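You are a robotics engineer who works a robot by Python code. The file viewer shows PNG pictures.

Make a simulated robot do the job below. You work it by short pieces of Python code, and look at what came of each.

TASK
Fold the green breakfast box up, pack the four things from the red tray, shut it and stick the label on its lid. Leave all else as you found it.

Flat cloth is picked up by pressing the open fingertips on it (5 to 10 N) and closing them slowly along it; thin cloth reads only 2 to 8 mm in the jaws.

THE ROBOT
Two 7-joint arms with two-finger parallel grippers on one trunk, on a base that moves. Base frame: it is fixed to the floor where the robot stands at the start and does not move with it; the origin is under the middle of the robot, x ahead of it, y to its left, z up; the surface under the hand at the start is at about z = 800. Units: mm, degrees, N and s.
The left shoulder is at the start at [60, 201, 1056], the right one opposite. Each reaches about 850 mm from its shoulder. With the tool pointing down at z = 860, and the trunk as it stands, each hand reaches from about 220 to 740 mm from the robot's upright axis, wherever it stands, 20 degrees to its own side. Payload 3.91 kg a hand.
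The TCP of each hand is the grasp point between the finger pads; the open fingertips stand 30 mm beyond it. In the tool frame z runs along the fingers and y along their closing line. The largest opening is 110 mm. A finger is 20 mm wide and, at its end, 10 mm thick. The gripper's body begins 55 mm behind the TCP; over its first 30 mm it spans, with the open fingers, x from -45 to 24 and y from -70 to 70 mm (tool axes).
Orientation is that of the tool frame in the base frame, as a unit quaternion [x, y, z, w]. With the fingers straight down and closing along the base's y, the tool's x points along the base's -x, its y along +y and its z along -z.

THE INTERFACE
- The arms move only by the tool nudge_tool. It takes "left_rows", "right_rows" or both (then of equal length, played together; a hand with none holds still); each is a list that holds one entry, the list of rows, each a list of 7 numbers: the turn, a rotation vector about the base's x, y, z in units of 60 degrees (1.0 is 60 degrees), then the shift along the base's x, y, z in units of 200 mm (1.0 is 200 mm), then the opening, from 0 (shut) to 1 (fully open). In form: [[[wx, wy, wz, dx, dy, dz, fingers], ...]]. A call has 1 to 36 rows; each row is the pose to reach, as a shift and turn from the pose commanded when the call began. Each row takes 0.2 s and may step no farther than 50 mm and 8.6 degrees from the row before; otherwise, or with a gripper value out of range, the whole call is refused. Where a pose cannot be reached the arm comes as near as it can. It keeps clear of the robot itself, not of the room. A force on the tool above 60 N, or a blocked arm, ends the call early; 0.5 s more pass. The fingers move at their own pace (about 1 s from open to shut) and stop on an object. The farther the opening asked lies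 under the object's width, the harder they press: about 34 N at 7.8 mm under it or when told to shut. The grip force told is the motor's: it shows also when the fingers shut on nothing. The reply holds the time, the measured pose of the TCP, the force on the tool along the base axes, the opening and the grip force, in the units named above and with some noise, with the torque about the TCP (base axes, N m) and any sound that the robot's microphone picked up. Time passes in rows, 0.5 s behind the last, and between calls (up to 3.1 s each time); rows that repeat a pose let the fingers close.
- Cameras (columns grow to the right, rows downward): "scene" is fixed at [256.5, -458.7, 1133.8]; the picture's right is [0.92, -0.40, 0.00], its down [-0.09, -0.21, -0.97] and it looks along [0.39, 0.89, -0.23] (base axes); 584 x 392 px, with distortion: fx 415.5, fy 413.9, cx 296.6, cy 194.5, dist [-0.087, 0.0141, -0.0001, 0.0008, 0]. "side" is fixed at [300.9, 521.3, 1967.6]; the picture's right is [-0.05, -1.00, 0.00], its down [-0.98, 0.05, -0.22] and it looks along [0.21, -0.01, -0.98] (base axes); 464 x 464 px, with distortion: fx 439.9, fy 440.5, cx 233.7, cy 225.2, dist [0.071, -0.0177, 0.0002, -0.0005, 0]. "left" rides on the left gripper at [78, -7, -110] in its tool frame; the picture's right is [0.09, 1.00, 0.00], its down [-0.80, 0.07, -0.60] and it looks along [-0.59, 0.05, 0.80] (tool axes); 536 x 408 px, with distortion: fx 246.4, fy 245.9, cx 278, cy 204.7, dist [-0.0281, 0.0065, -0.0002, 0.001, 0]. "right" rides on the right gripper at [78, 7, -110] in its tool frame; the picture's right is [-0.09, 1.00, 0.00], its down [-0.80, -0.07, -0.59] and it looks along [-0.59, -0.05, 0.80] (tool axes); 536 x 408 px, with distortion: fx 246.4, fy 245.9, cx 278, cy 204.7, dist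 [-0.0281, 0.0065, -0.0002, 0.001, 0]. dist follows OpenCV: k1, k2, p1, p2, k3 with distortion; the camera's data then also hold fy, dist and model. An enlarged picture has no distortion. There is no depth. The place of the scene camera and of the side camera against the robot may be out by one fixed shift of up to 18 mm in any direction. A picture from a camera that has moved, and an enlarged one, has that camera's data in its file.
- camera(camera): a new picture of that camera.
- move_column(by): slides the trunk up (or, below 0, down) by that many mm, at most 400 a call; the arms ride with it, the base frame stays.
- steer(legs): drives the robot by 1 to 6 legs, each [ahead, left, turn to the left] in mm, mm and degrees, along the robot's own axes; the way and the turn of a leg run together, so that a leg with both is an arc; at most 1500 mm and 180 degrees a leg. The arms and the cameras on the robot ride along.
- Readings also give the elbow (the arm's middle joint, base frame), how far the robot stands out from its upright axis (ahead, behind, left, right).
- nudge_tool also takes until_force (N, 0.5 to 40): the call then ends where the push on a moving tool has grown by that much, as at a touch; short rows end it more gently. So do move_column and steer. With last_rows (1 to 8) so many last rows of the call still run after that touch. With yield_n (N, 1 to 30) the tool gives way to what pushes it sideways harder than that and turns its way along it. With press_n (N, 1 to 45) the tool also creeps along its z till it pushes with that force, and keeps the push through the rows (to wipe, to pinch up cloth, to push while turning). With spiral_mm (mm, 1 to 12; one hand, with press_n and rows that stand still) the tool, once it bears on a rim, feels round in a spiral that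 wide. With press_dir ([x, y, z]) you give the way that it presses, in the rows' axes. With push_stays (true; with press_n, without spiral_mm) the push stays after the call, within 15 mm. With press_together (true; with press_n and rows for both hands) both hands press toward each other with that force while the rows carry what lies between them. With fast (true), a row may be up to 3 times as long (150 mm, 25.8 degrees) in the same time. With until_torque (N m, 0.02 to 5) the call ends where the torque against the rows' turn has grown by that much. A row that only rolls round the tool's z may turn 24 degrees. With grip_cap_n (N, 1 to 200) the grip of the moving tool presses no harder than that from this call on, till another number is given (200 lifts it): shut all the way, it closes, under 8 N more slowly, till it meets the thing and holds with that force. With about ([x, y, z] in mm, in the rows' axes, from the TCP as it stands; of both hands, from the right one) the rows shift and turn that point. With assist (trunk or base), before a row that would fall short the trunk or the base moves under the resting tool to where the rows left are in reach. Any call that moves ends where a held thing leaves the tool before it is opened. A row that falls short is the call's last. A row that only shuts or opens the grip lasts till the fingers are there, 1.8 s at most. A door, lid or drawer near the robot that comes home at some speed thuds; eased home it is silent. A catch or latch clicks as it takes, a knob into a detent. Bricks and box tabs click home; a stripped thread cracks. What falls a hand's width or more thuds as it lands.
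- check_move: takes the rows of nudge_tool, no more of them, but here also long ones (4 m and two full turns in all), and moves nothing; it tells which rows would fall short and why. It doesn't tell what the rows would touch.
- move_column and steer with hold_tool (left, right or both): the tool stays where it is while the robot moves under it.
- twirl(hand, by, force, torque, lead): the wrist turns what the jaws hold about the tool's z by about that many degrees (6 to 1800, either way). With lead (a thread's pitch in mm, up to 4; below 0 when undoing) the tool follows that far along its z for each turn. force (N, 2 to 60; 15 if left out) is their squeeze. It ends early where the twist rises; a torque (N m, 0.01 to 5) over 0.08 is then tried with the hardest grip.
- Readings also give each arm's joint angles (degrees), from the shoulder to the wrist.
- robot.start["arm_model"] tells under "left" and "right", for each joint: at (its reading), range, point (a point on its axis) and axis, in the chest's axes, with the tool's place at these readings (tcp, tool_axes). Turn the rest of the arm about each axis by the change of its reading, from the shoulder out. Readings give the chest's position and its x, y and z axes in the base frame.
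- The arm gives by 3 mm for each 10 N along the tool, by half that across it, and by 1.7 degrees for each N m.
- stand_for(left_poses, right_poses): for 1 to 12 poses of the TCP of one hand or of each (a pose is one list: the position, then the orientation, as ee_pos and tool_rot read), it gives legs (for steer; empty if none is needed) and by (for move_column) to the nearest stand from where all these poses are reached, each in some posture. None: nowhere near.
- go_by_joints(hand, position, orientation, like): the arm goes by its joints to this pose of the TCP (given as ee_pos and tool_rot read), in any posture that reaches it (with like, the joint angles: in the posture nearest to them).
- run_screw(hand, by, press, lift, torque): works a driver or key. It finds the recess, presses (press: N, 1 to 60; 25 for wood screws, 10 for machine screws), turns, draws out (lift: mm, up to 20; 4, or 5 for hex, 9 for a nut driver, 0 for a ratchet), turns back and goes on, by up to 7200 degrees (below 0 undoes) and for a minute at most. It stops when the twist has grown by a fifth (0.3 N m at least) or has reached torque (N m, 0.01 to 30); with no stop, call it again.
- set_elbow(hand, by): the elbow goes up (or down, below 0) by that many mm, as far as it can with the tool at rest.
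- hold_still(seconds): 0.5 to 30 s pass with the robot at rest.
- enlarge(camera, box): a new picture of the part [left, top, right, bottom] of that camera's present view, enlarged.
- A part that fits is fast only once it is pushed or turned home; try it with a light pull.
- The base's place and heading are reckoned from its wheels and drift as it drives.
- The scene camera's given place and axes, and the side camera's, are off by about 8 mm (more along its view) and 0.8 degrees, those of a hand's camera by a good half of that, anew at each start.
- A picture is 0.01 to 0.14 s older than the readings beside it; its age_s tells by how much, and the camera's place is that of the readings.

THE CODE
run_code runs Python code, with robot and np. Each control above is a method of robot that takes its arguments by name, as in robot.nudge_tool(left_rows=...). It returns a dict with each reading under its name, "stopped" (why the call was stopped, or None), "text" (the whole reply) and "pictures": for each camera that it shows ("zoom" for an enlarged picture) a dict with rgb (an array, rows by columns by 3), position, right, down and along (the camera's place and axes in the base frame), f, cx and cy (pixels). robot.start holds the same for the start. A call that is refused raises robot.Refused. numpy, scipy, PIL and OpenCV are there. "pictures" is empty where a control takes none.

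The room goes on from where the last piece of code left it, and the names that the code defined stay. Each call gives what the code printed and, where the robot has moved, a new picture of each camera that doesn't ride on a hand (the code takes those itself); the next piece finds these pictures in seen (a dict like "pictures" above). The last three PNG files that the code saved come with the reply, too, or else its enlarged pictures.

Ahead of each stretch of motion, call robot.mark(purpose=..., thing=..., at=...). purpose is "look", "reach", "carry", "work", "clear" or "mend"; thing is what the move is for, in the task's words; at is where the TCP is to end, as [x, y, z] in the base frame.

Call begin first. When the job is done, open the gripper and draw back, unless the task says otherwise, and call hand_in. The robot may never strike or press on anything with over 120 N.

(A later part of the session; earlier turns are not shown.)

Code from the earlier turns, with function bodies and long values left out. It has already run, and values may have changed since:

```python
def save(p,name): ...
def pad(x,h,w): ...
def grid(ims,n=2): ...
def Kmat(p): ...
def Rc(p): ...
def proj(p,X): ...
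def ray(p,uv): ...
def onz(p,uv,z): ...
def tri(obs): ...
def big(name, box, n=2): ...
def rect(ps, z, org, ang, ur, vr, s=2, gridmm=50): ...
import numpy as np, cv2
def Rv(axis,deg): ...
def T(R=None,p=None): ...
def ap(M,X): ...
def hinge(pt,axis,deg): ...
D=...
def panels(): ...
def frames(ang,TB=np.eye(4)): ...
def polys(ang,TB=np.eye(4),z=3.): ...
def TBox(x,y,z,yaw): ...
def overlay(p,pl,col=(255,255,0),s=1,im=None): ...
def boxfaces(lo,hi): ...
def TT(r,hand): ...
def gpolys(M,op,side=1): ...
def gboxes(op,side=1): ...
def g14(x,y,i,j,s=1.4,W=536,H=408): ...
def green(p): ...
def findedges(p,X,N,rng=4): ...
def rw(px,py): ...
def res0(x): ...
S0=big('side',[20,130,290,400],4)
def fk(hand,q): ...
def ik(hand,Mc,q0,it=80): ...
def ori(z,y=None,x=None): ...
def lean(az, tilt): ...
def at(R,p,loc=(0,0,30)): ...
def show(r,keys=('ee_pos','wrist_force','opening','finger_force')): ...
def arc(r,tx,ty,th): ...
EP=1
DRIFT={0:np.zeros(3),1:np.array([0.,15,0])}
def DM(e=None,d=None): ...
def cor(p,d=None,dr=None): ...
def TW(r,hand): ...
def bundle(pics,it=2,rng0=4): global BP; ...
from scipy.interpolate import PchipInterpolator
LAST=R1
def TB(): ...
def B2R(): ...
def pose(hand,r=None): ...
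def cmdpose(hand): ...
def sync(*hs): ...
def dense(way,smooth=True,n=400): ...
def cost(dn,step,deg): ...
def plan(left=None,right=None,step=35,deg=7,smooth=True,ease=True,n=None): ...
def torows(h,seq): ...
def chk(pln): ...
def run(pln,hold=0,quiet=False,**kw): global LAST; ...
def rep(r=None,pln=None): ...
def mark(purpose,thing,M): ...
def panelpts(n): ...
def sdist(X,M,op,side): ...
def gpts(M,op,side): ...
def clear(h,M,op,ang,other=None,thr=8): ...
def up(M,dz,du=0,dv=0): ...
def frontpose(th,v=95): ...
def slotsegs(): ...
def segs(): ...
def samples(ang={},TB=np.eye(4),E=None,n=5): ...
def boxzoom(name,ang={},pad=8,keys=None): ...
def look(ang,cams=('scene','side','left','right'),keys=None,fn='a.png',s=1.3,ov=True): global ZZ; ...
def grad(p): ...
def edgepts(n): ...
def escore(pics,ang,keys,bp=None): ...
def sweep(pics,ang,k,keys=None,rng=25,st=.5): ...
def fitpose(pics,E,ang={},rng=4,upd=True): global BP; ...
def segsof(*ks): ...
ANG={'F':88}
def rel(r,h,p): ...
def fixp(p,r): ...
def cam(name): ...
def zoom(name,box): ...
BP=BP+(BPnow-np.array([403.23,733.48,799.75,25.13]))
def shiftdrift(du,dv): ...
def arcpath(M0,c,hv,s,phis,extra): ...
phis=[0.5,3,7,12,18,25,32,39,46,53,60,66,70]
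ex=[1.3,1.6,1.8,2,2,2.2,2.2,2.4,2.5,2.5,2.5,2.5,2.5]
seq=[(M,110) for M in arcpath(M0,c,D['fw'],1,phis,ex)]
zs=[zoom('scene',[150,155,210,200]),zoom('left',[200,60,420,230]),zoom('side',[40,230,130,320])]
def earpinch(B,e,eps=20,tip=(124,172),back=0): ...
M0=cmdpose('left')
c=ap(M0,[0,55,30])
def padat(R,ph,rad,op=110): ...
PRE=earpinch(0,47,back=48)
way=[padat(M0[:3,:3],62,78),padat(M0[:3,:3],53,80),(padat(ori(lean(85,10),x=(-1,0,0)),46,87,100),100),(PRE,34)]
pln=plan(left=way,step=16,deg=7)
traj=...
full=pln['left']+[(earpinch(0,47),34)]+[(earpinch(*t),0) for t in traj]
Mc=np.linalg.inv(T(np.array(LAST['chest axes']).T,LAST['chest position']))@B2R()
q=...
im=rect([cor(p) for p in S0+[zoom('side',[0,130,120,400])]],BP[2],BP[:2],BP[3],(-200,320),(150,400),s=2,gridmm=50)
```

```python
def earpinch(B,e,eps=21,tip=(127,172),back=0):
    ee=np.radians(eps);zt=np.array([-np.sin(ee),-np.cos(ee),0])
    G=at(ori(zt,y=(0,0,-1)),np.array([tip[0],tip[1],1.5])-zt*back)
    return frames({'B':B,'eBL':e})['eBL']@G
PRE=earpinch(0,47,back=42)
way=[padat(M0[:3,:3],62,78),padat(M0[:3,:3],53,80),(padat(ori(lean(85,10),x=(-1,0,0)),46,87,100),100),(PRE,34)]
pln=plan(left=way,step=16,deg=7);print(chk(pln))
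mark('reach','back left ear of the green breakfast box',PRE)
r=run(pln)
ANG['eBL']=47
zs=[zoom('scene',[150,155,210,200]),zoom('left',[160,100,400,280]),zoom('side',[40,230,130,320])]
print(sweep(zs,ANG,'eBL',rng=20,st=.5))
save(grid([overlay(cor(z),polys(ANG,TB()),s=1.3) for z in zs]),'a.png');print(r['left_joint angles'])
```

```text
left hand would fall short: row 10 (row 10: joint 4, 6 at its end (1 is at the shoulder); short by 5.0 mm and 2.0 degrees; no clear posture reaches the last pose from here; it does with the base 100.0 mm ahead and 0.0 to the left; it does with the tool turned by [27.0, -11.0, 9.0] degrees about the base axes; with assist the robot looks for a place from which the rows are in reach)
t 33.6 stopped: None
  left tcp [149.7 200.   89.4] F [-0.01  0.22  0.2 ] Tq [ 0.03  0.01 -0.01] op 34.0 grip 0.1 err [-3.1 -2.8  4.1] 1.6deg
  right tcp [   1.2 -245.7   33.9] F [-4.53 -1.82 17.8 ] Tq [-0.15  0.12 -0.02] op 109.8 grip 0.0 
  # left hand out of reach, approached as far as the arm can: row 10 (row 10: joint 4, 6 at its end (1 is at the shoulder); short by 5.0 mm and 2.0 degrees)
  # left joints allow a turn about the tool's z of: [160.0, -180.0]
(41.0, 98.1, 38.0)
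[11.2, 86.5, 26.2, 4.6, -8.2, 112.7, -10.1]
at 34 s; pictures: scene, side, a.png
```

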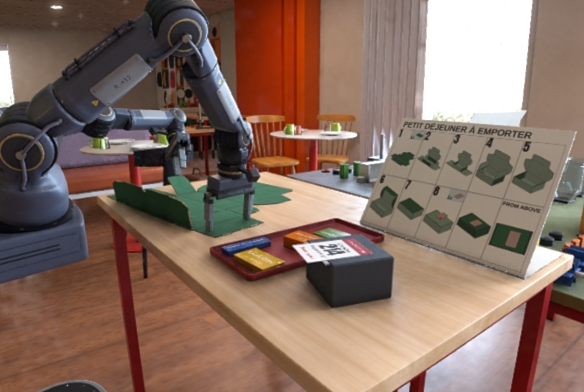

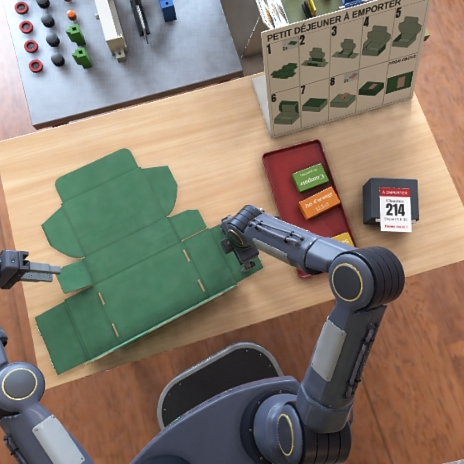

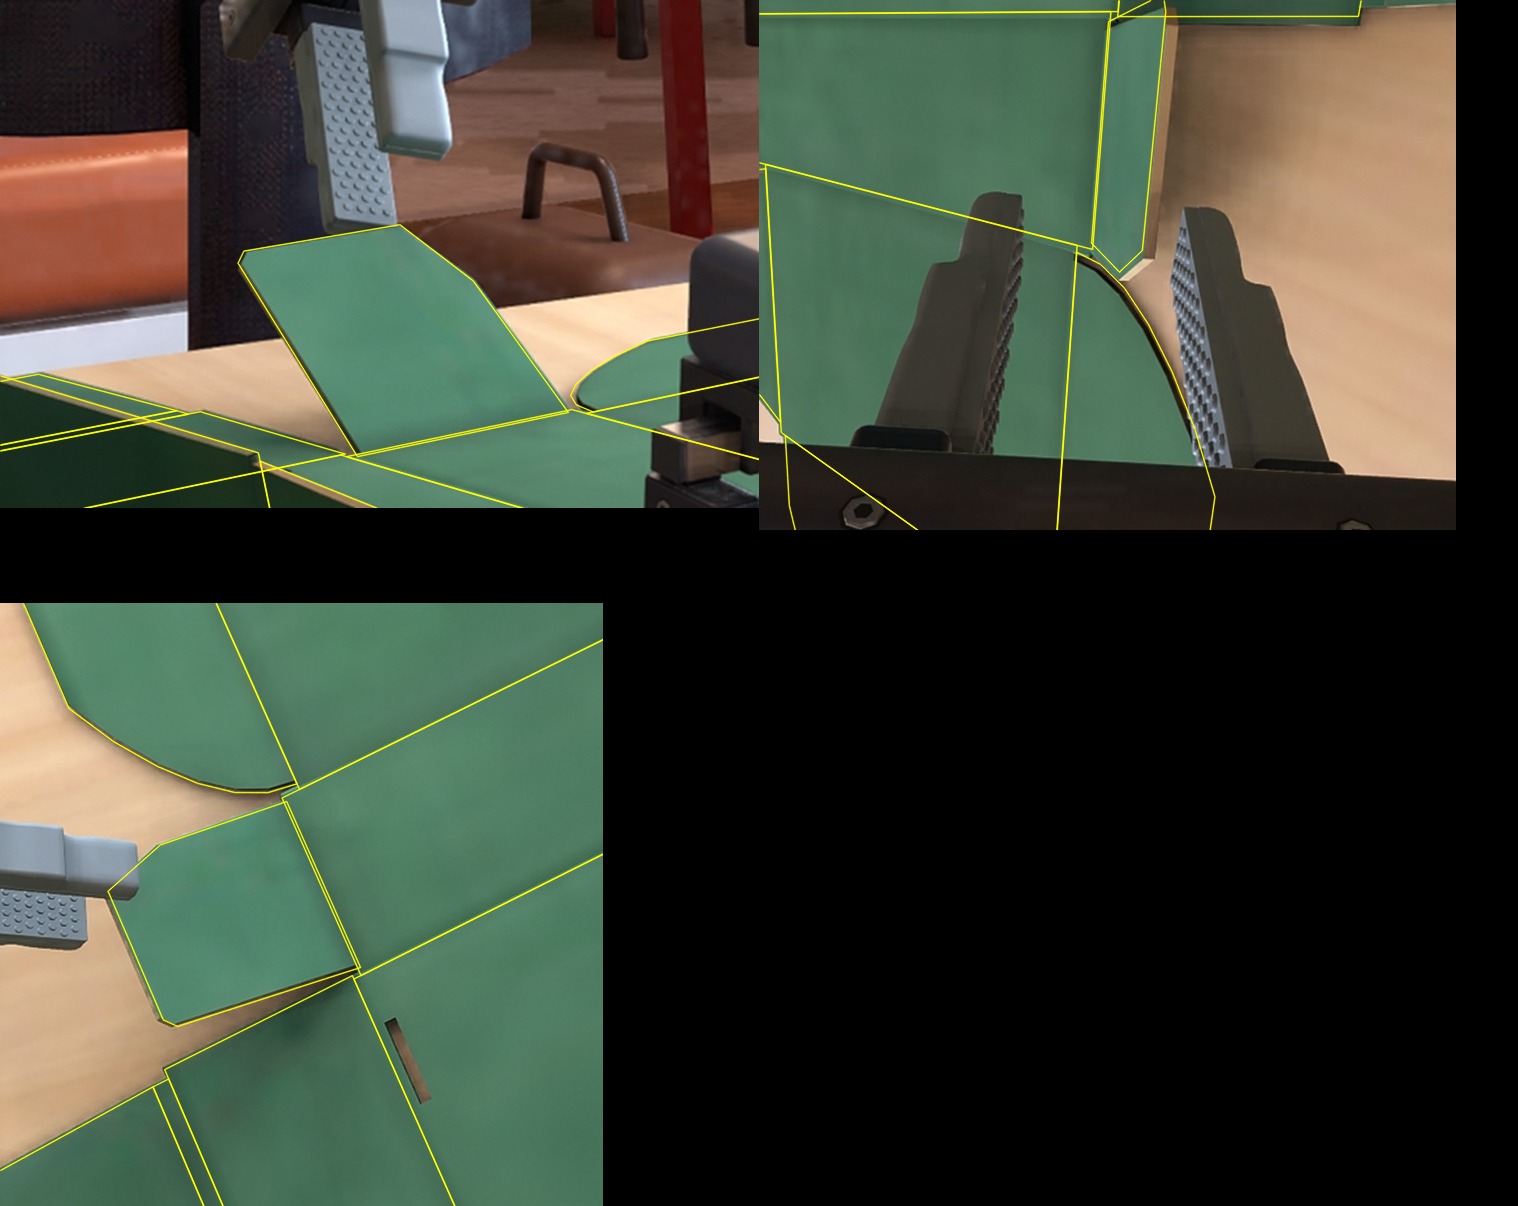

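```python
def go(pln,**kw):
    t=chk(pln)
    if 'every row is in reach' not in t: print('NOT RUN:',t);return None
    return run(pln,**kw)
sync('left')
G0=earpinch(0,42)
pln=plan(left=[(earpinch(0,42.5,back=22),30),(G0,18)],step=14)
mark('reach','back left ear of the green breakfast box',G0)
r=go(pln)
if r:
    e=pose('left')[:3,3]-G0[:3,3];print(e,r['left_joint angles'])
    if np.linalg.norm(e)<4:
        sync('left')
        r=run({'left':[(G0,0)]},hold=1)
zs=[zoom('scene',[150,155,210,200]),zoom('left',[160,100,400,280]),zoom('side',[20,230,110,320])]
save(grid([overlay(cor(z),polys({**ANG,'eBL':42},TB()),s=1.3) for z in zs]),'a.png')
```

```text
t 36.7 stopped: None
  left tcp [138.3 180.8  50.9] F [-0.01 -0.76  0.5 ] Tq [-0.   -0.03 -0.01] op 17.9 grip 0.1 err [ 0.5  0.1 -1. ] 0.3deg
  right tcp [   1.4 -245.6   33.9] F [-4.6  -2.23 16.5 ] Tq [-0.16  0.08 -0.01] op 109.9 grip 0.1 
  # left joints allow a turn about the tool's z of: [150.0, -190.0]
[ 0.52957665  0.1407478  -1.04658949] [4.9, 90.0, -67.4, 14.3, 86.9, 113.7, -21.2]
t 38.2 stopped: None
  left tcp [138.4 181.7  51.2] F [2.22 0.33 1.8 ] Tq [-0.06 -0.02  0.03] op 2.5 grip 33.7 err [ 0.6  1.1 -0.7] 0.3deg
  right tcp [   1.4 -245.6   33.9] F [-4.19 -2.3  17.8 ] Tq [-0.17  0.13  0.02] op 109.9 grip 0.1 
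  # left joints allow a turn about the tool's z of: [150.0, -190.0]
at 38 s; pictures: scene, side, a.png
```

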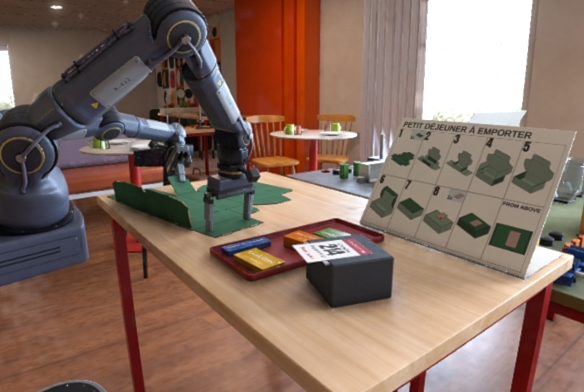

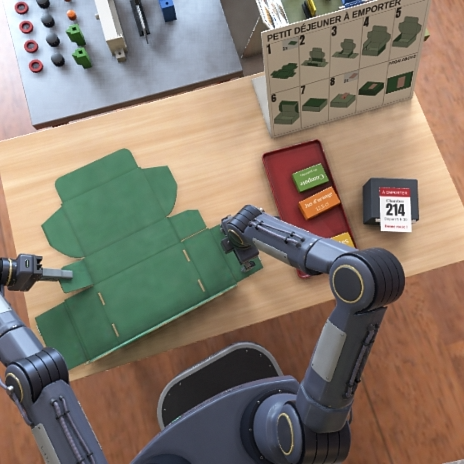

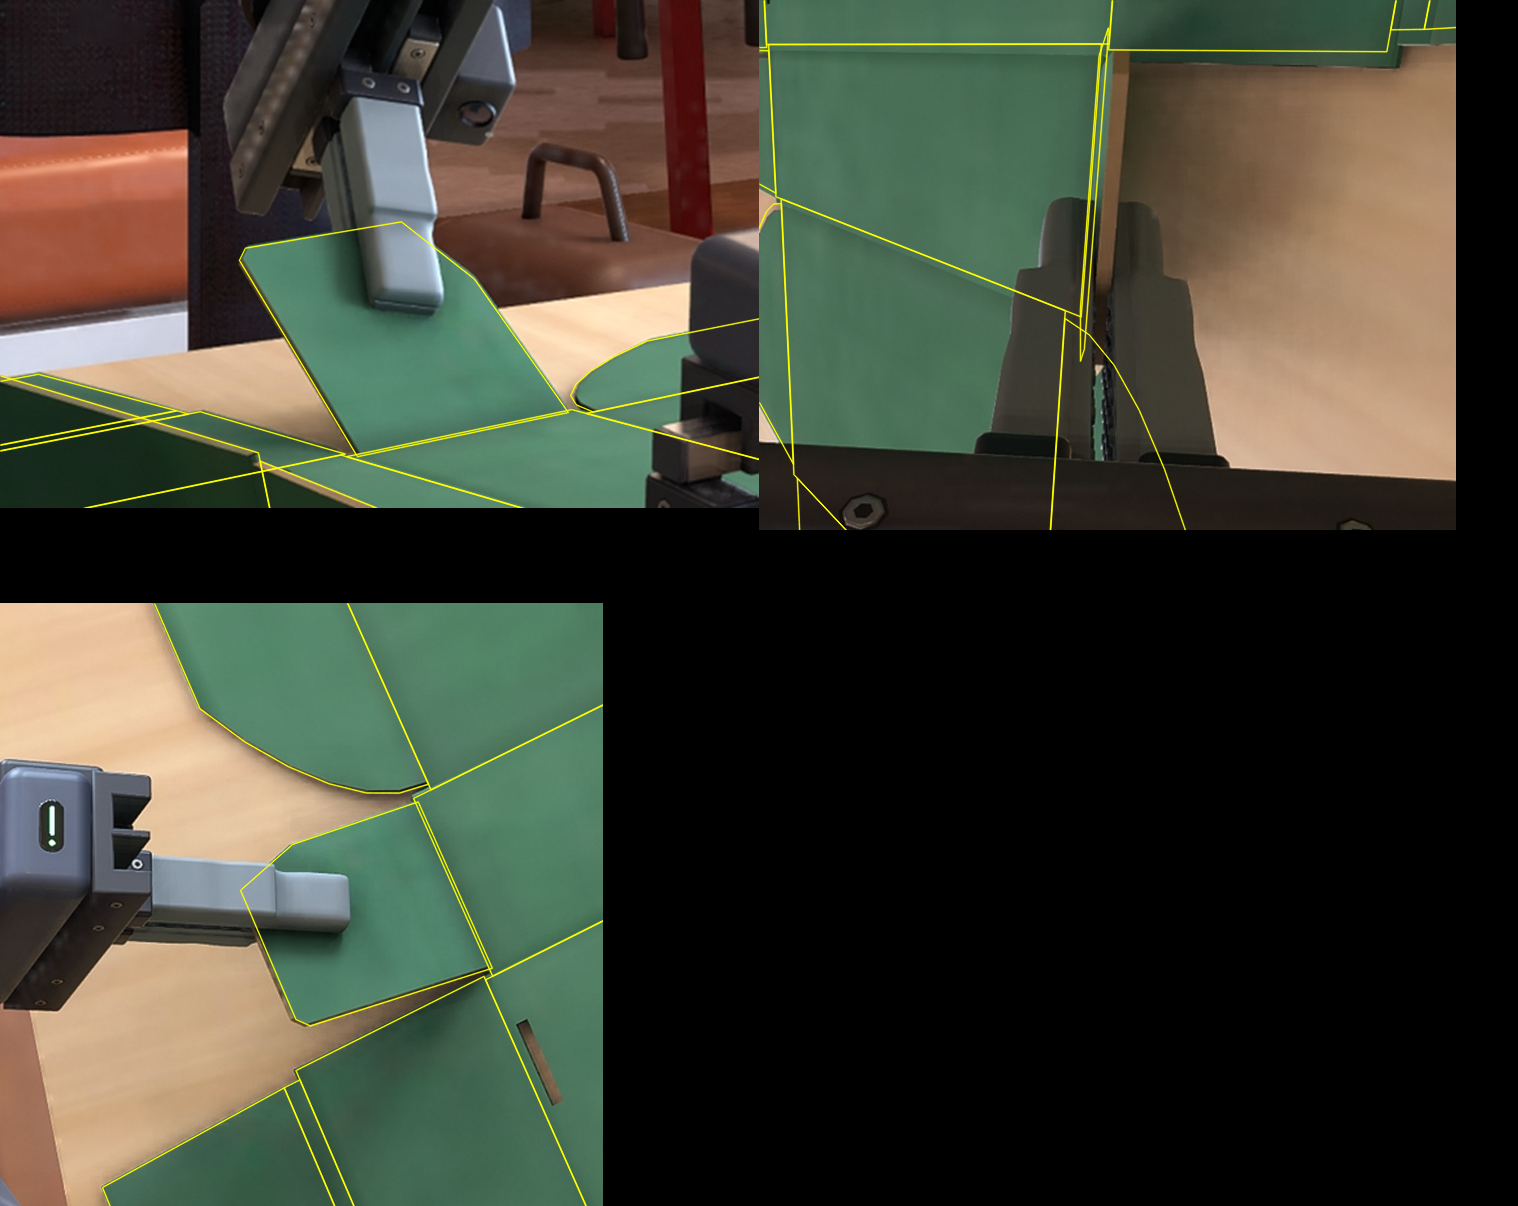

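```python
traj=[(3,42),(9,42),(16,42),(24,41),(32,39),(40,36),(48,31),(55,26),(62,21),(69,15),(76,9),(83,4),(90,0),(97,-3),(104,-6),(111,-9),(118,-12),(124,-15),(130,-17),(134,-19),(136,-19)]
print(robot.check_move(left_rows=torows('left',[(earpinch(*t),0) for t in traj]))['text'])
def chest(): return np.linalg.inv(T(np.array(LAST['chest axes']).T,LAST['chest position']))@B2R()
Mc=chest();q=LAST['left_joint angles'];print(ap(np.linalg.inv(B2R()),LAST['left_elbow']))
for B,e in traj[::2]:
    M=earpinch(B,e);q,ep,er,pts=ik('left',Mc@M,q);pb=ap(np.linalg.inv(Mc),pts)
    print(B,e,q.round(0),round(ep,1),'elbow',pb[3].round(0),'wrist',pb[5].round(0))
```

```text
every row is in reach
[-82.36916291 234.53824034 247.01081836]
3 42 [  1.  88. -69.  24.  87. 112. -28.] 0.0 elbow [-82. 218. 262.] wrist [202. 323. 186.]
16 42 [-11.  84. -74.  50.  88. 105. -50.] 0.1 elbow [-90. 162. 310.] wrist [157. 323. 208.]
32 39 [-18.  81. -75.  68.  93. 100. -73.] 0.0 elbow [-102.  134.  340.] wrist [103. 332. 212.]
48 31 [-17.  79. -72.  76.  99. 100. -95.] 0.0 elbow [-102.  143.  346.] wrist [ 67. 353. 189.]
62 21 [ -12.   79.  -68.   75.  101.  104. -113.] 0.0 elbow [-95. 166. 335.] wrist [ 59. 374. 159.]
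76 9 [  -7.   81.  -65.   68.  100.  109. -129.] 0.0 elbow [-88. 191. 316.] wrist [ 74. 388. 136.]
90 0 [  -5.   82.  -64.   65.   98.  112. -144.] 0.0 elbow [-87. 200. 308.] wrist [ 83. 391. 129.]
104 -6 [  -6.   82.  -65.   66.   98.  112. -160.] 0.0 elbow [-87. 195. 310.] wrist [ 80. 390. 132.]
118 -12 [ -10.   86.  -74.   69.  104.  114. -171.] 7.0 elbow [-87. 167. 296.] wrist [ 72. 386. 140.]
130 -17 [ -13.   98.  -95.   74.  127.  114. -171.] 52.1 elbow [-93. 125. 231.] wrist [ 57. 386. 150.]
136 -19 [ -11.  107. -109.   77.  146.  114. -171.] 79.5 elbow [-103.  116.  179.] wrist [ 44. 390. 157.]
at 38 s; pictures: scene, side
```

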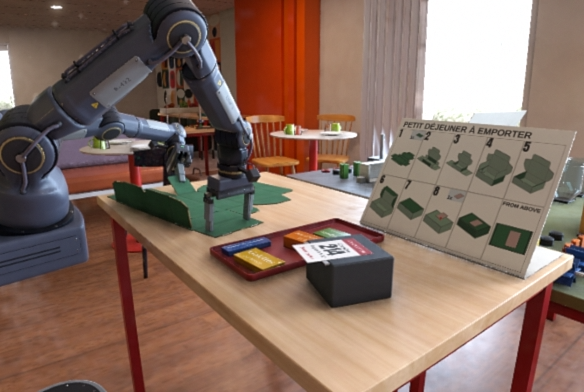

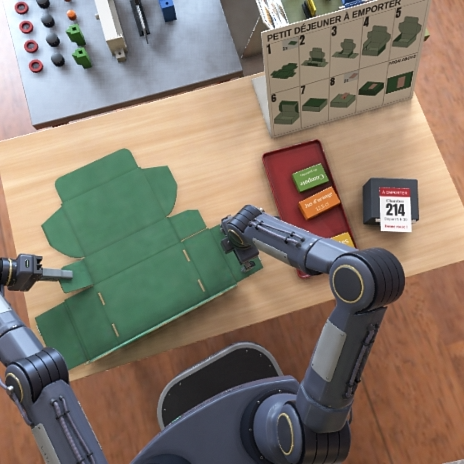

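```python
seq=[(earpinch(*t),0) for t in [(2,42),(6,42),(11,42),(17,42),(24,41),(32,39),(40,36),(48,31),(55,26),(62,21)]]
mark('work','back wall of the green breakfast box',seq[-1][0])
r=go({'left':seq},hold=0)
print(r['left_joint angles'],ap(np.linalg.inv(B2R()),r['left_elbow']))
ANG.update(B=62,eBL=21,lid=-4)
zs=[zoom('scene',[130,90,290,240]),zoom('side',[30,170,250,390])]
print(sweep(zs,ANG,'B',['eBR','B'],rng=15),sweep(zs,ANG,'lid',['fL','fR','tuck'],rng=20))
save(grid([overlay(cor(z),polys(ANG,TB()),s=1.5) for z in zs]),'a.png')
```

```text
Traceback (most recent call last):
  File "code36", line 4, in <module>
    r=go({'left':seq},hold=0)
  File "code34", line 5, in go
    return run(pln,**kw)
  File "code15", line 51, in run
    r=robot.nudge_tool(**{h+'_rows':torows(h,s) for h,s in part.items()},**kw);LAST=r
Refused: row 8 steps farther than a row can; nothing moved
at 38 s; pictures: scene, side
```

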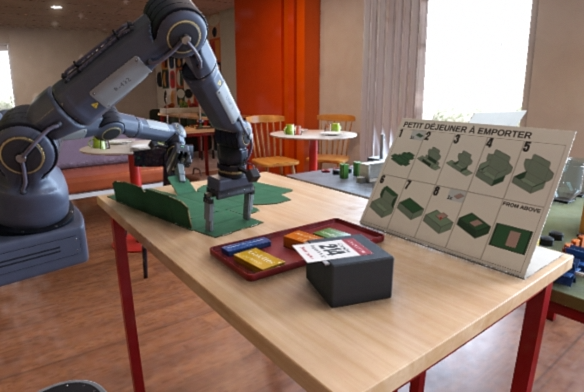

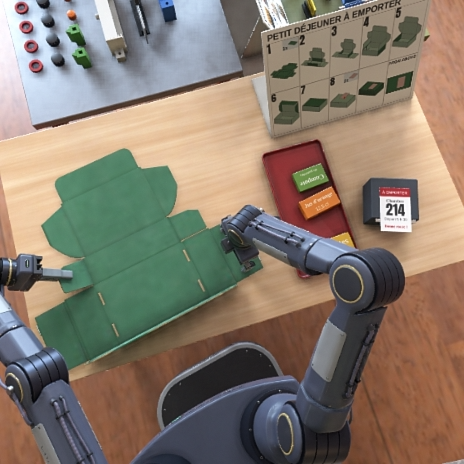

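```python
eof=PchipInterpolator([0,16,32,48,62,76,90,104,118,136,145],[42,42,39,31,21,9,0,-6,-12,-19,-21])
seq=[(earpinch(B,float(eof(B))),0) for B in (2,6,11,17,24,31,38,44,50,56,62)]
mark('work','back wall of the green breakfast box',seq[-1][0])
r=go({'left':seq},hold=0)
print(r['left_joint angles'],ap(np.linalg.inv(B2R()),r['left_elbow']))
ANG.update(B=62,eBL=21,lid=-4)
zs=[zoom('scene',[130,90,290,240]),zoom('side',[30,170,250,390])]
print(sweep(zs,ANG,'B',['eBR','B'],rng=15),sweep(zs,ANG,'lid',['fL','fR','tuck'],rng=20))
save(grid([overlay(cor(z),polys(ANG,TB()),s=1.5) for z in zs]),'a.png')
```

```text
t 40.9 stopped: None
  left tcp [ 83.3 195.3  62. ] F [ 1.29  2.16 -0.2 ] Tq [-0.01  0.22  0.23] op 2.4 grip 33.9 err [-1.8  0.3 -0.2] 0.6deg
  right tcp [   1.6 -245.7   33.9] F [-3.47 -1.41 17.3 ] Tq [-0.16  0.15  0.22] op 109.9 grip 0.0 
  # left joints allow a turn about the tool's z of: [60.0, -280.0]
[-9.8, 73.5, -59.3, 76.6, 92.8, 97.6, -114.3] [-99.91116635 194.73198311 359.41081836]
(61.5, 75.4, 55.5) (-1.0, 368.2, 100.2)
at 41 s; pictures: scene, side, a.png
```

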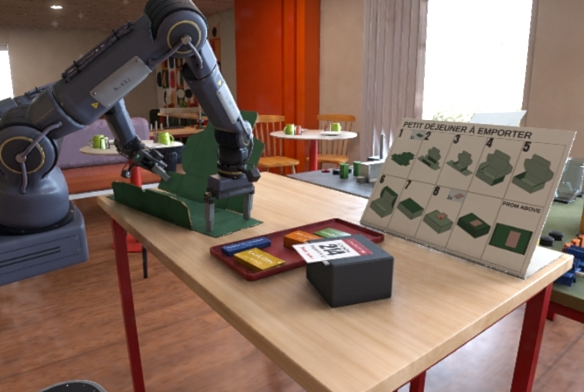

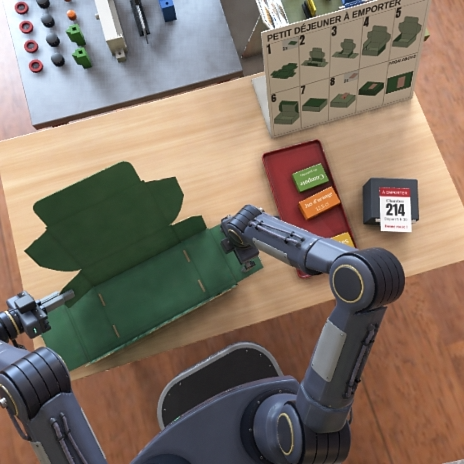

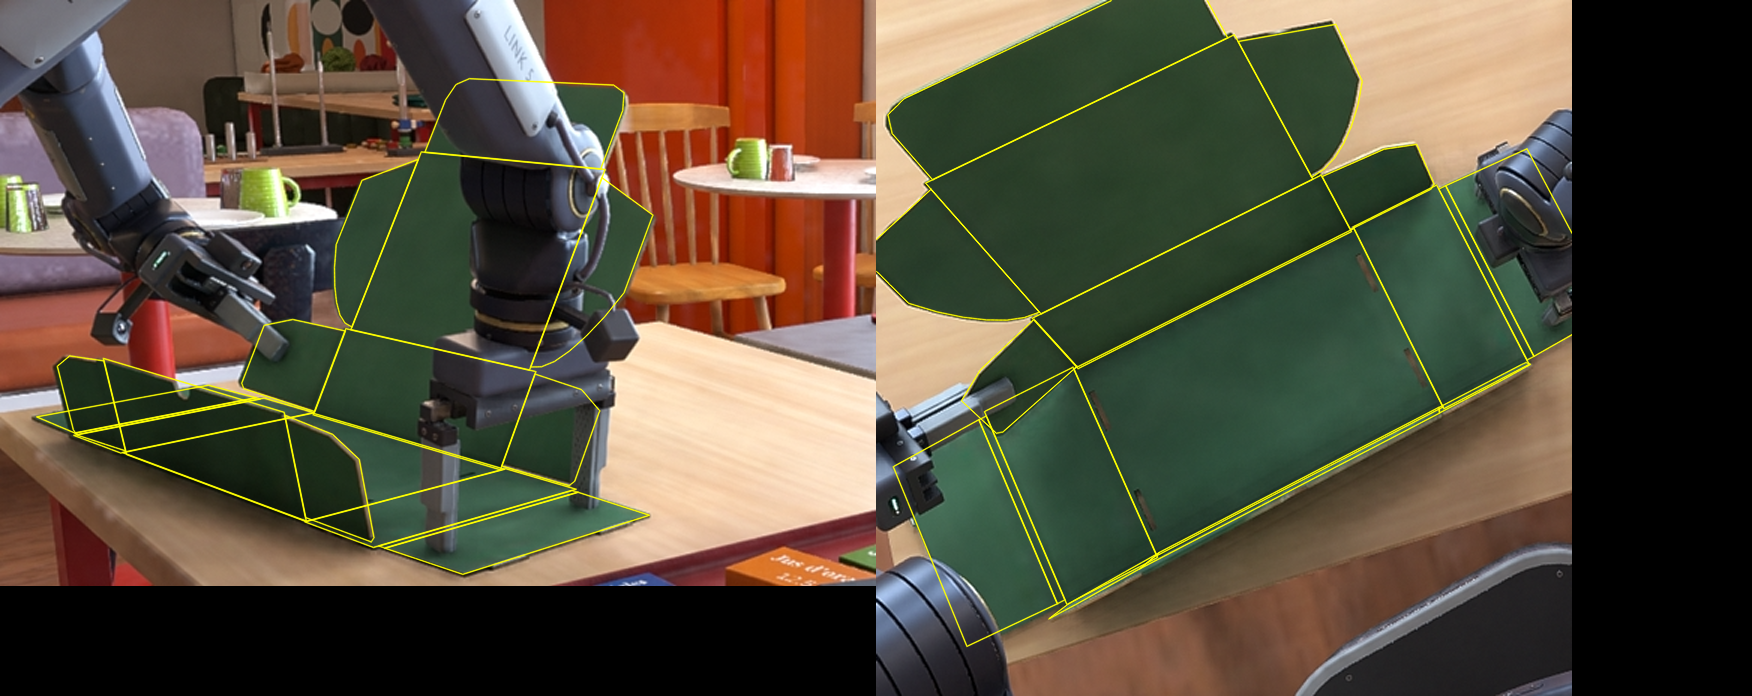

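```python
seq=[(earpinch(B,float(eof(B))),0) for B in (66,72,78,84,90,97,104,111,118,124,130,134,137)]
mark('work','back wall of the green breakfast box',seq[-1][0])
r=go({'left':seq})
if r:
  print(r['left_joint angles'],ap(np.linalg.inv(B2R()),r['left_elbow']))
  ANG.update(B=136,eBL=-19,lid=2)
  zs=[zoom('scene',[100,120,260,240]),zoom('side',[30,200,250,420])]
  print(sweep(zs,ANG,'B',['eBR','B','fL','fR','tuck'],rng=15),sweep(zs,ANG,'lid',['fL','fR','tuck'],rng=10))
  save(grid([overlay(cor(z),polys(ANG,TB()),s=1.5) for z in zs]),'a.png')
```

```text
t 44.0 stopped: None
  left tcp [ 58.8 196.8  54.9] F [0.7 3.3 2.5] Tq [-0.05  0.3   0.12] op 2.4 grip 34.4 err [-1.7  1.  -1.9] 0.8deg
  right tcp [   1.6 -245.6   33.8] F [-4.19 -2.3  17.9 ] Tq [-0.18  0.09  0.29] op 109.9 grip 0.1 
  # left joints allow a turn about the tool's z of: [50.0, -360.0]
[36.9, 60.2, 25.5, 77.5, 20.8, 60.3, -172.2] [-190.5193939   433.4547493   349.41081836]
(135.0, 480.3, 126.9) (2.0, 384.3, 132.4)
at 44 s; pictures: scene, side, a.png
```

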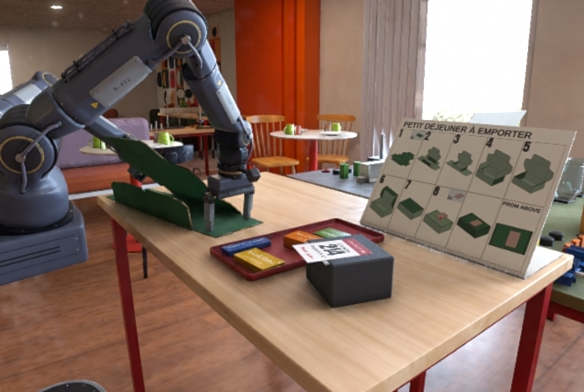

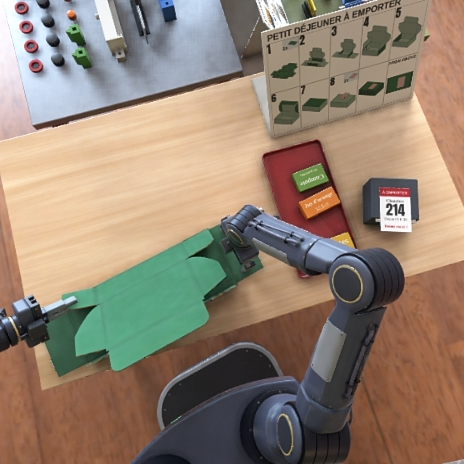

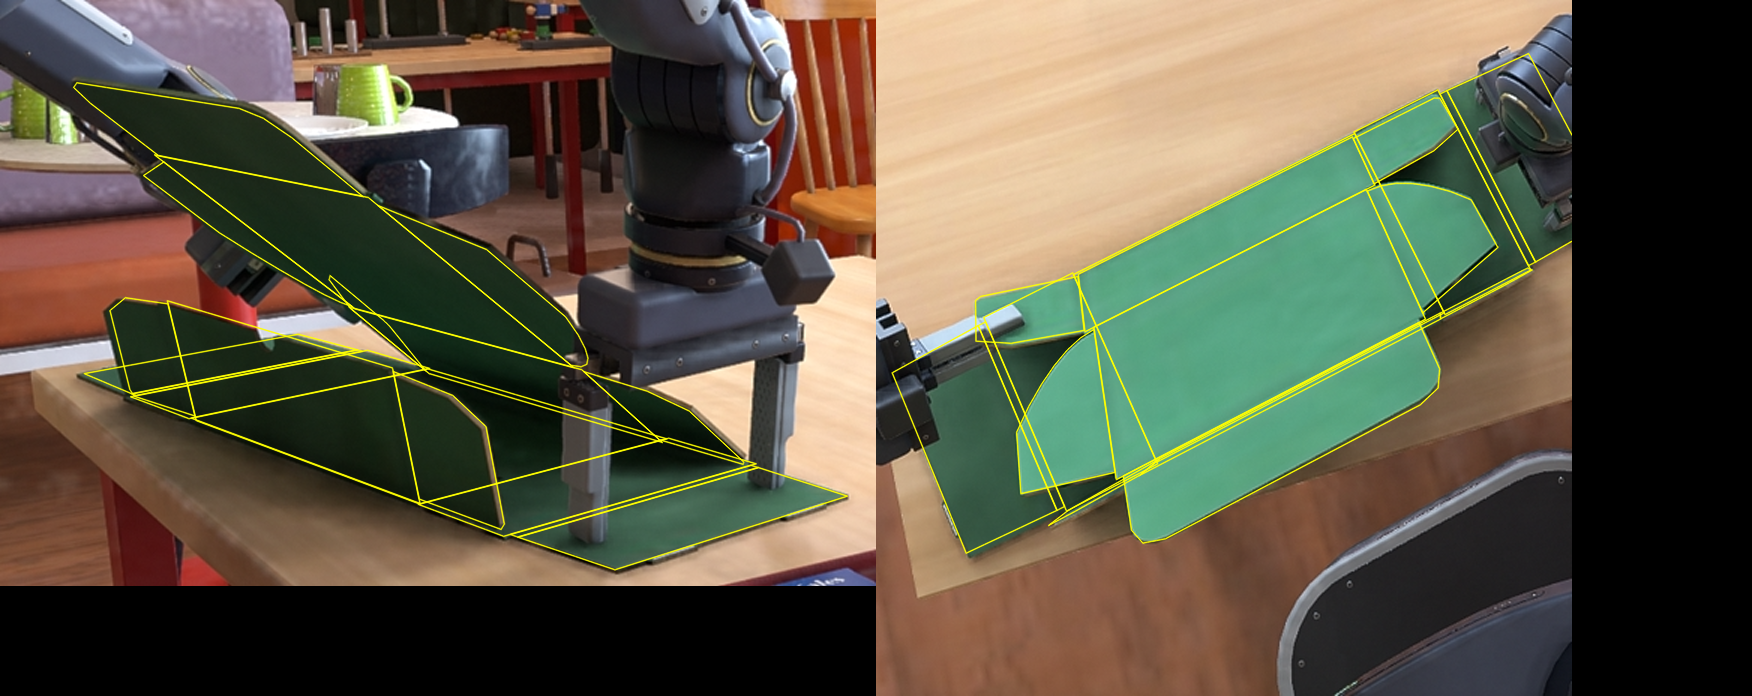

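```python
seq=[(earpinch(B,float(eof(B))),0) for B in (134,128,121,114,107,100,94,90,88)]
mark('work','back wall of the green breakfast box',seq[-1][0])
r=go({'left':seq})
r=run({'left':[(seq[-1][0],24)]})
ANG.update(B=88,eBL=0,lid=0)
zs=[zoom('scene',[120,80,280,240]),zoom('side',[30,190,250,410])]
print(sweep(zs,ANG,'B',['eBR','B','fL','fR','tuck'],rng=15),sweep(zs,ANG,'lid',['fL','fR','tuck'],rng=10),sweep(zs,ANG,'eBL',rng=20))
save(grid([overlay(cor(z),polys(ANG,TB()),s=1.5) for z in zs]),'a.png')
```

```text
t 46.2 stopped: None
  left tcp [ 83.3 201.4  54.7] F [0.21 2.2  1.4 ] Tq [-0.2  -0.02 -0.03] op 2.1 grip 33.6 err [-0.5  1.4 -1.2] 0.3deg
  right tcp [   1.7 -245.6   33.8] F [-4.27 -2.48 18.9 ] Tq [-0.18  0.1   0.25] op 109.9 grip 0.0 
  # left joints allow a turn about the tool's z of: [90.0, -310.0]
t 47.1 stopped: None
  left tcp [ 84.1 199.7  54. ] F [0.19 0.68 0.  ] Tq [-0.01 -0.02 -0.02] op 24.0 grip 0.1 err [ 0.3 -0.3 -1.9] 0.5deg
  right tcp [   1.7 -245.6   33.8] F [-3.62 -2.   17.3 ] Tq [-0.2   0.09  0.25] op 109.9 grip 0.0 
  # left joints allow a turn about the tool's z of: [90.0, -310.0]
(88.5, 420.4, 149.4) (0.0, 325.5, 110.5) (2.5, 95.5, 58.7)
at 47 s; pictures: scene, side, a.png
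```

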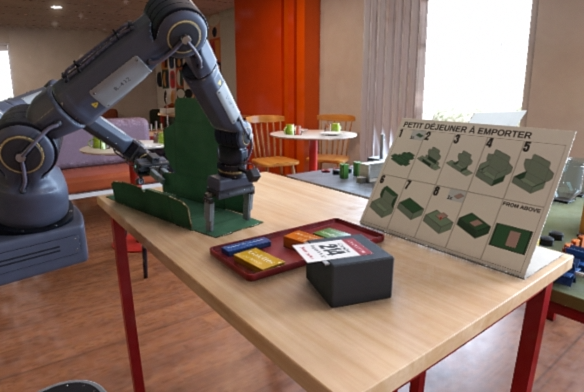

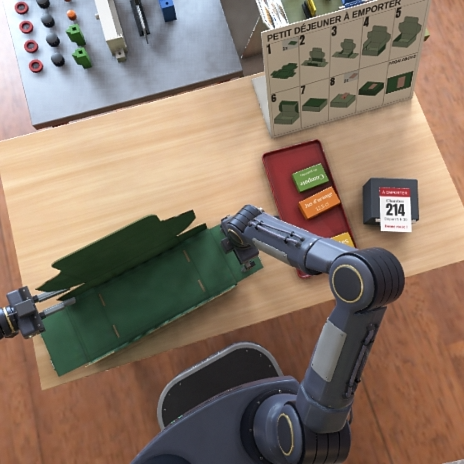

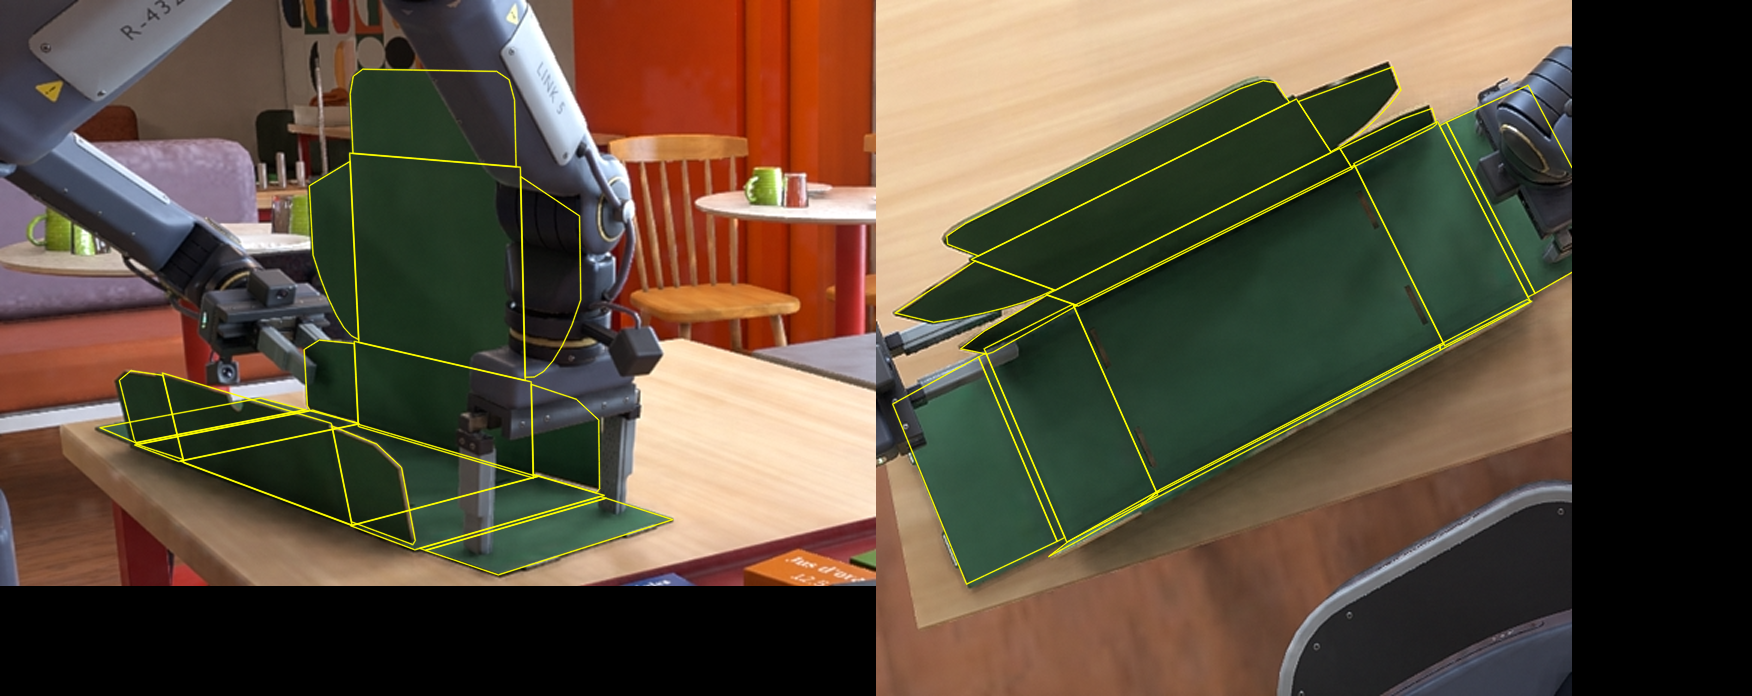

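```python
def pushpose(name,ang,pt,R,op,fing=0,gap=-.8,face=0):
    Fm=frames(ang)[name];n=Fm[:3,2]*(-1 if face==0 else 1);C=ap(Fm,[pt[0],pt[1],0 if face==0 else 3])
    ys={0:(-op/2-10,op/2+10),1:(op/2,op/2+10),-1:(-op/2-10,-op/2)}[fing];c0=np.array([0,np.mean(ys),30])
    sup=max(-n@(R@(np.array([x,y,30])-c0)) for x in(-10,10) for y in ys)
    return at(R,C+n*(sup+gap),c0)
ANG.update(B=88.5,eBL=2,lid=0)
REAR=ori(lean(90,38),y=(1,0,0))
def bl(ph,gap=-.8): return pushpose('eBL',{**ANG,'eBL':ph},(83.3+32,124.6+57),REAR,34,1,gap)
def fl(ph,gap=-.8): return pushpose('eFL',{**ANG,'eFL':ph},(-83.3-32,124.6+57),REAR,0,0,gap)
p1=plan(left=[(bl(2,6),34)],step=20,deg=7)['left']
phs=[6,16,28,40,52,64,76,88,100,112,122,130,135,137]
s1=p1+[(bl(ph),34) for ph in phs]
for M,o in p1: print(M[:3,3].round(0),clear('left',M,o,ANG),gpts(M,o,1)[:,2].min().round(0))
for ph in phs[::2]+[137]: print(ph,bl(ph)[:3,3].round(0),clear('left',bl(ph),34,{**ANG,'eBL':ph}))
for ph in [0]+phs[::2]+[137]: print(ph,fl(ph)[:3,3].round(0),clear('left',fl(ph),0,{**ANG,'eBL':90,'eFL':ph}))
print(chk({'left':s1}))
```

```text
[ 83. 200.  56.] ['table 1.4'] 1.0
[ 81. 200.  56.] [] 17.0
[ 78. 200.  56.] [] 30.0
[ 76. 200.  57.] ['eBL/f+tip 7.7', 'eBL/f+mid 7.9'] 29.0
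[ 74. 200.  57.] ['eBL/f+tip 6.6', 'eBL/f+mid 6.6'] 27.0
[ 73. 200.  57.] ['eBL/f+tip 6.0', 'eBL/f+mid 6.0'] 27.0
6 [ 63. 200.  57.] ['eBL/f+tip -0.4', 'eBL/f+mid 0.6']
28 [ 43. 198.  58.] ['eBL/f+tip 0.5', 'eBL/f+mid 7.2']
52 [ 23. 186.  58.] ['eBL/f+tip 0.1']
76 [  9. 166.  58.] ['eBL/f+tip -0.3']
100 [  4. 142.  59.] ['eBL/f+tip -0.2']
122 [  9. 121.  58.] ['eBL/f+tip 0.9']
135 [ 15. 110.  58.] ['eBL/f+tip 0.2']
137 [ 16. 108.  58.] ['eBL/f+tip 0.1']
0 [-99. 200.  55.] ['eFL/f+tip -2.6', 'eFL/f+mid -6.5', 'eFL/f-tip 6.5', 'eFL/f-mid 5.5']
6 [-94. 201.  56.] ['eFL/f+tip -1.1', 'eFL/f+mid -5.4', 'eFL/f-mid 7.6']
28 [-73. 200.  59.] ['eFL/f+tip 0.5', 'eFL/f+mid 1.4']
52 [-51. 189.  62.] ['eFL/f+tip 0.6', 'eFL/f-tip 6.1']
76 [-35. 167.  64.] ['eFL/f+tip 0.3', 'eFL/f-tip 2.8']
100 [-30. 143.  64.] ['eFL/f+tip 2.2', 'eFL/f-tip 0.5']
122 [-33. 123.  64.] ['eFL/f+tip 5.3', 'eFL/f-tip 1.2']
135 [-39. 112.  63.] ['eFL/f+tip 6.8', 'eFL/f-tip 0.4']
137 [-40. 110.  63.] ['eFL/f+tip 7.0', 'eFL/f-tip 0.7']
every row is in reach
at 47 s; pictures: scene, side
```

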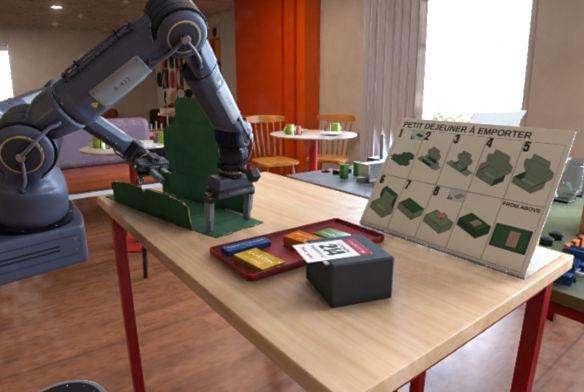

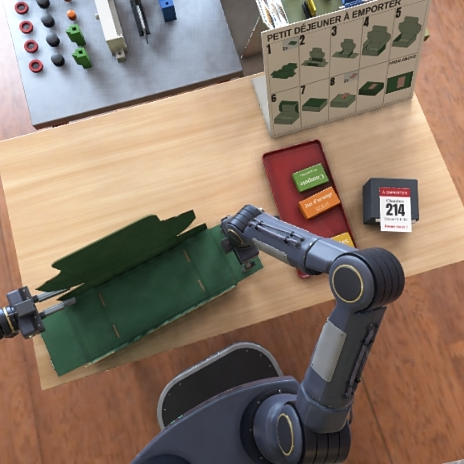

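```python
sync('left')
p1=plan(left=[(bl(2,5),34)],step=20,deg=7.5,ease=False)['left']
s1=p1+[(bl(ph),34) for ph in (8,20,34,48,62,76,90,104,117,127,134,137)]
mark('work','back left ear of the green breakfast box',s1[-1][0])
r=go({'left':s1})
def shots(): return [zoom('scene',[105,150,225,230]),zoom('side',[50,245,170,365]),cam('left'),cam('right')]
def showz(zs,fn='a.png',s=1.3): save(grid([overlay(cor(z),polys(ANG,TB()),s=s) for z in zs]),fn)
ANG['eBL']=135;zs=shots();print(sweep(zs[:3],ANG,'eBL',rng=15));showz(zs)
s2=[(bl(ph),34) for ph in (128,114,100,88,80)]
mark('clear','back left ear of the green breakfast box',s2[-1][0])
r=go({'left':s2})
ANG['eBL']=90;zs=shots();print(sweep(zs[:3],ANG,'eBL',rng=15));showz(zs,'b.png')
```

```text
t 50.7 stopped: None
  left tcp [ 14.5 109.4  59. ] F [0.9  1.79 0.5 ] Tq [0.01 0.02 0.06] op 34.3 grip 0.1 err [-1.8  1.5  0.7] 0.6deg
  right tcp [   1.7 -245.6   33.8] F [-3.43 -2.31 17.4 ] Tq [-0.16  0.1   0.27] op 109.9 grip 0.1 
  # left joints allow a turn about the tool's z of: [120.0, -310.0]
(135.5, 112.2, 40.9)
t 52.1 stopped: None
  left tcp [  7.3 164.   57.9] F [-0.65 -0.48 -0.1 ] Tq [0.04 0.01 0.  ] op 34.3 grip 0.0 err [-0.3  1.8 -0.6] 0.6deg
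  right tcp [   1.7 -245.6   33.8] F [-4.28 -3.24 17.8 ] Tq [-0.18  0.13  0.28] op 109.9 grip 0.1 
  # left joints allow a turn about the tool's z of: [120.0, -320.0]
(89.5, 103.0, 55.2)
at 52 s; pictures: scene, side, a.png, b.png
```

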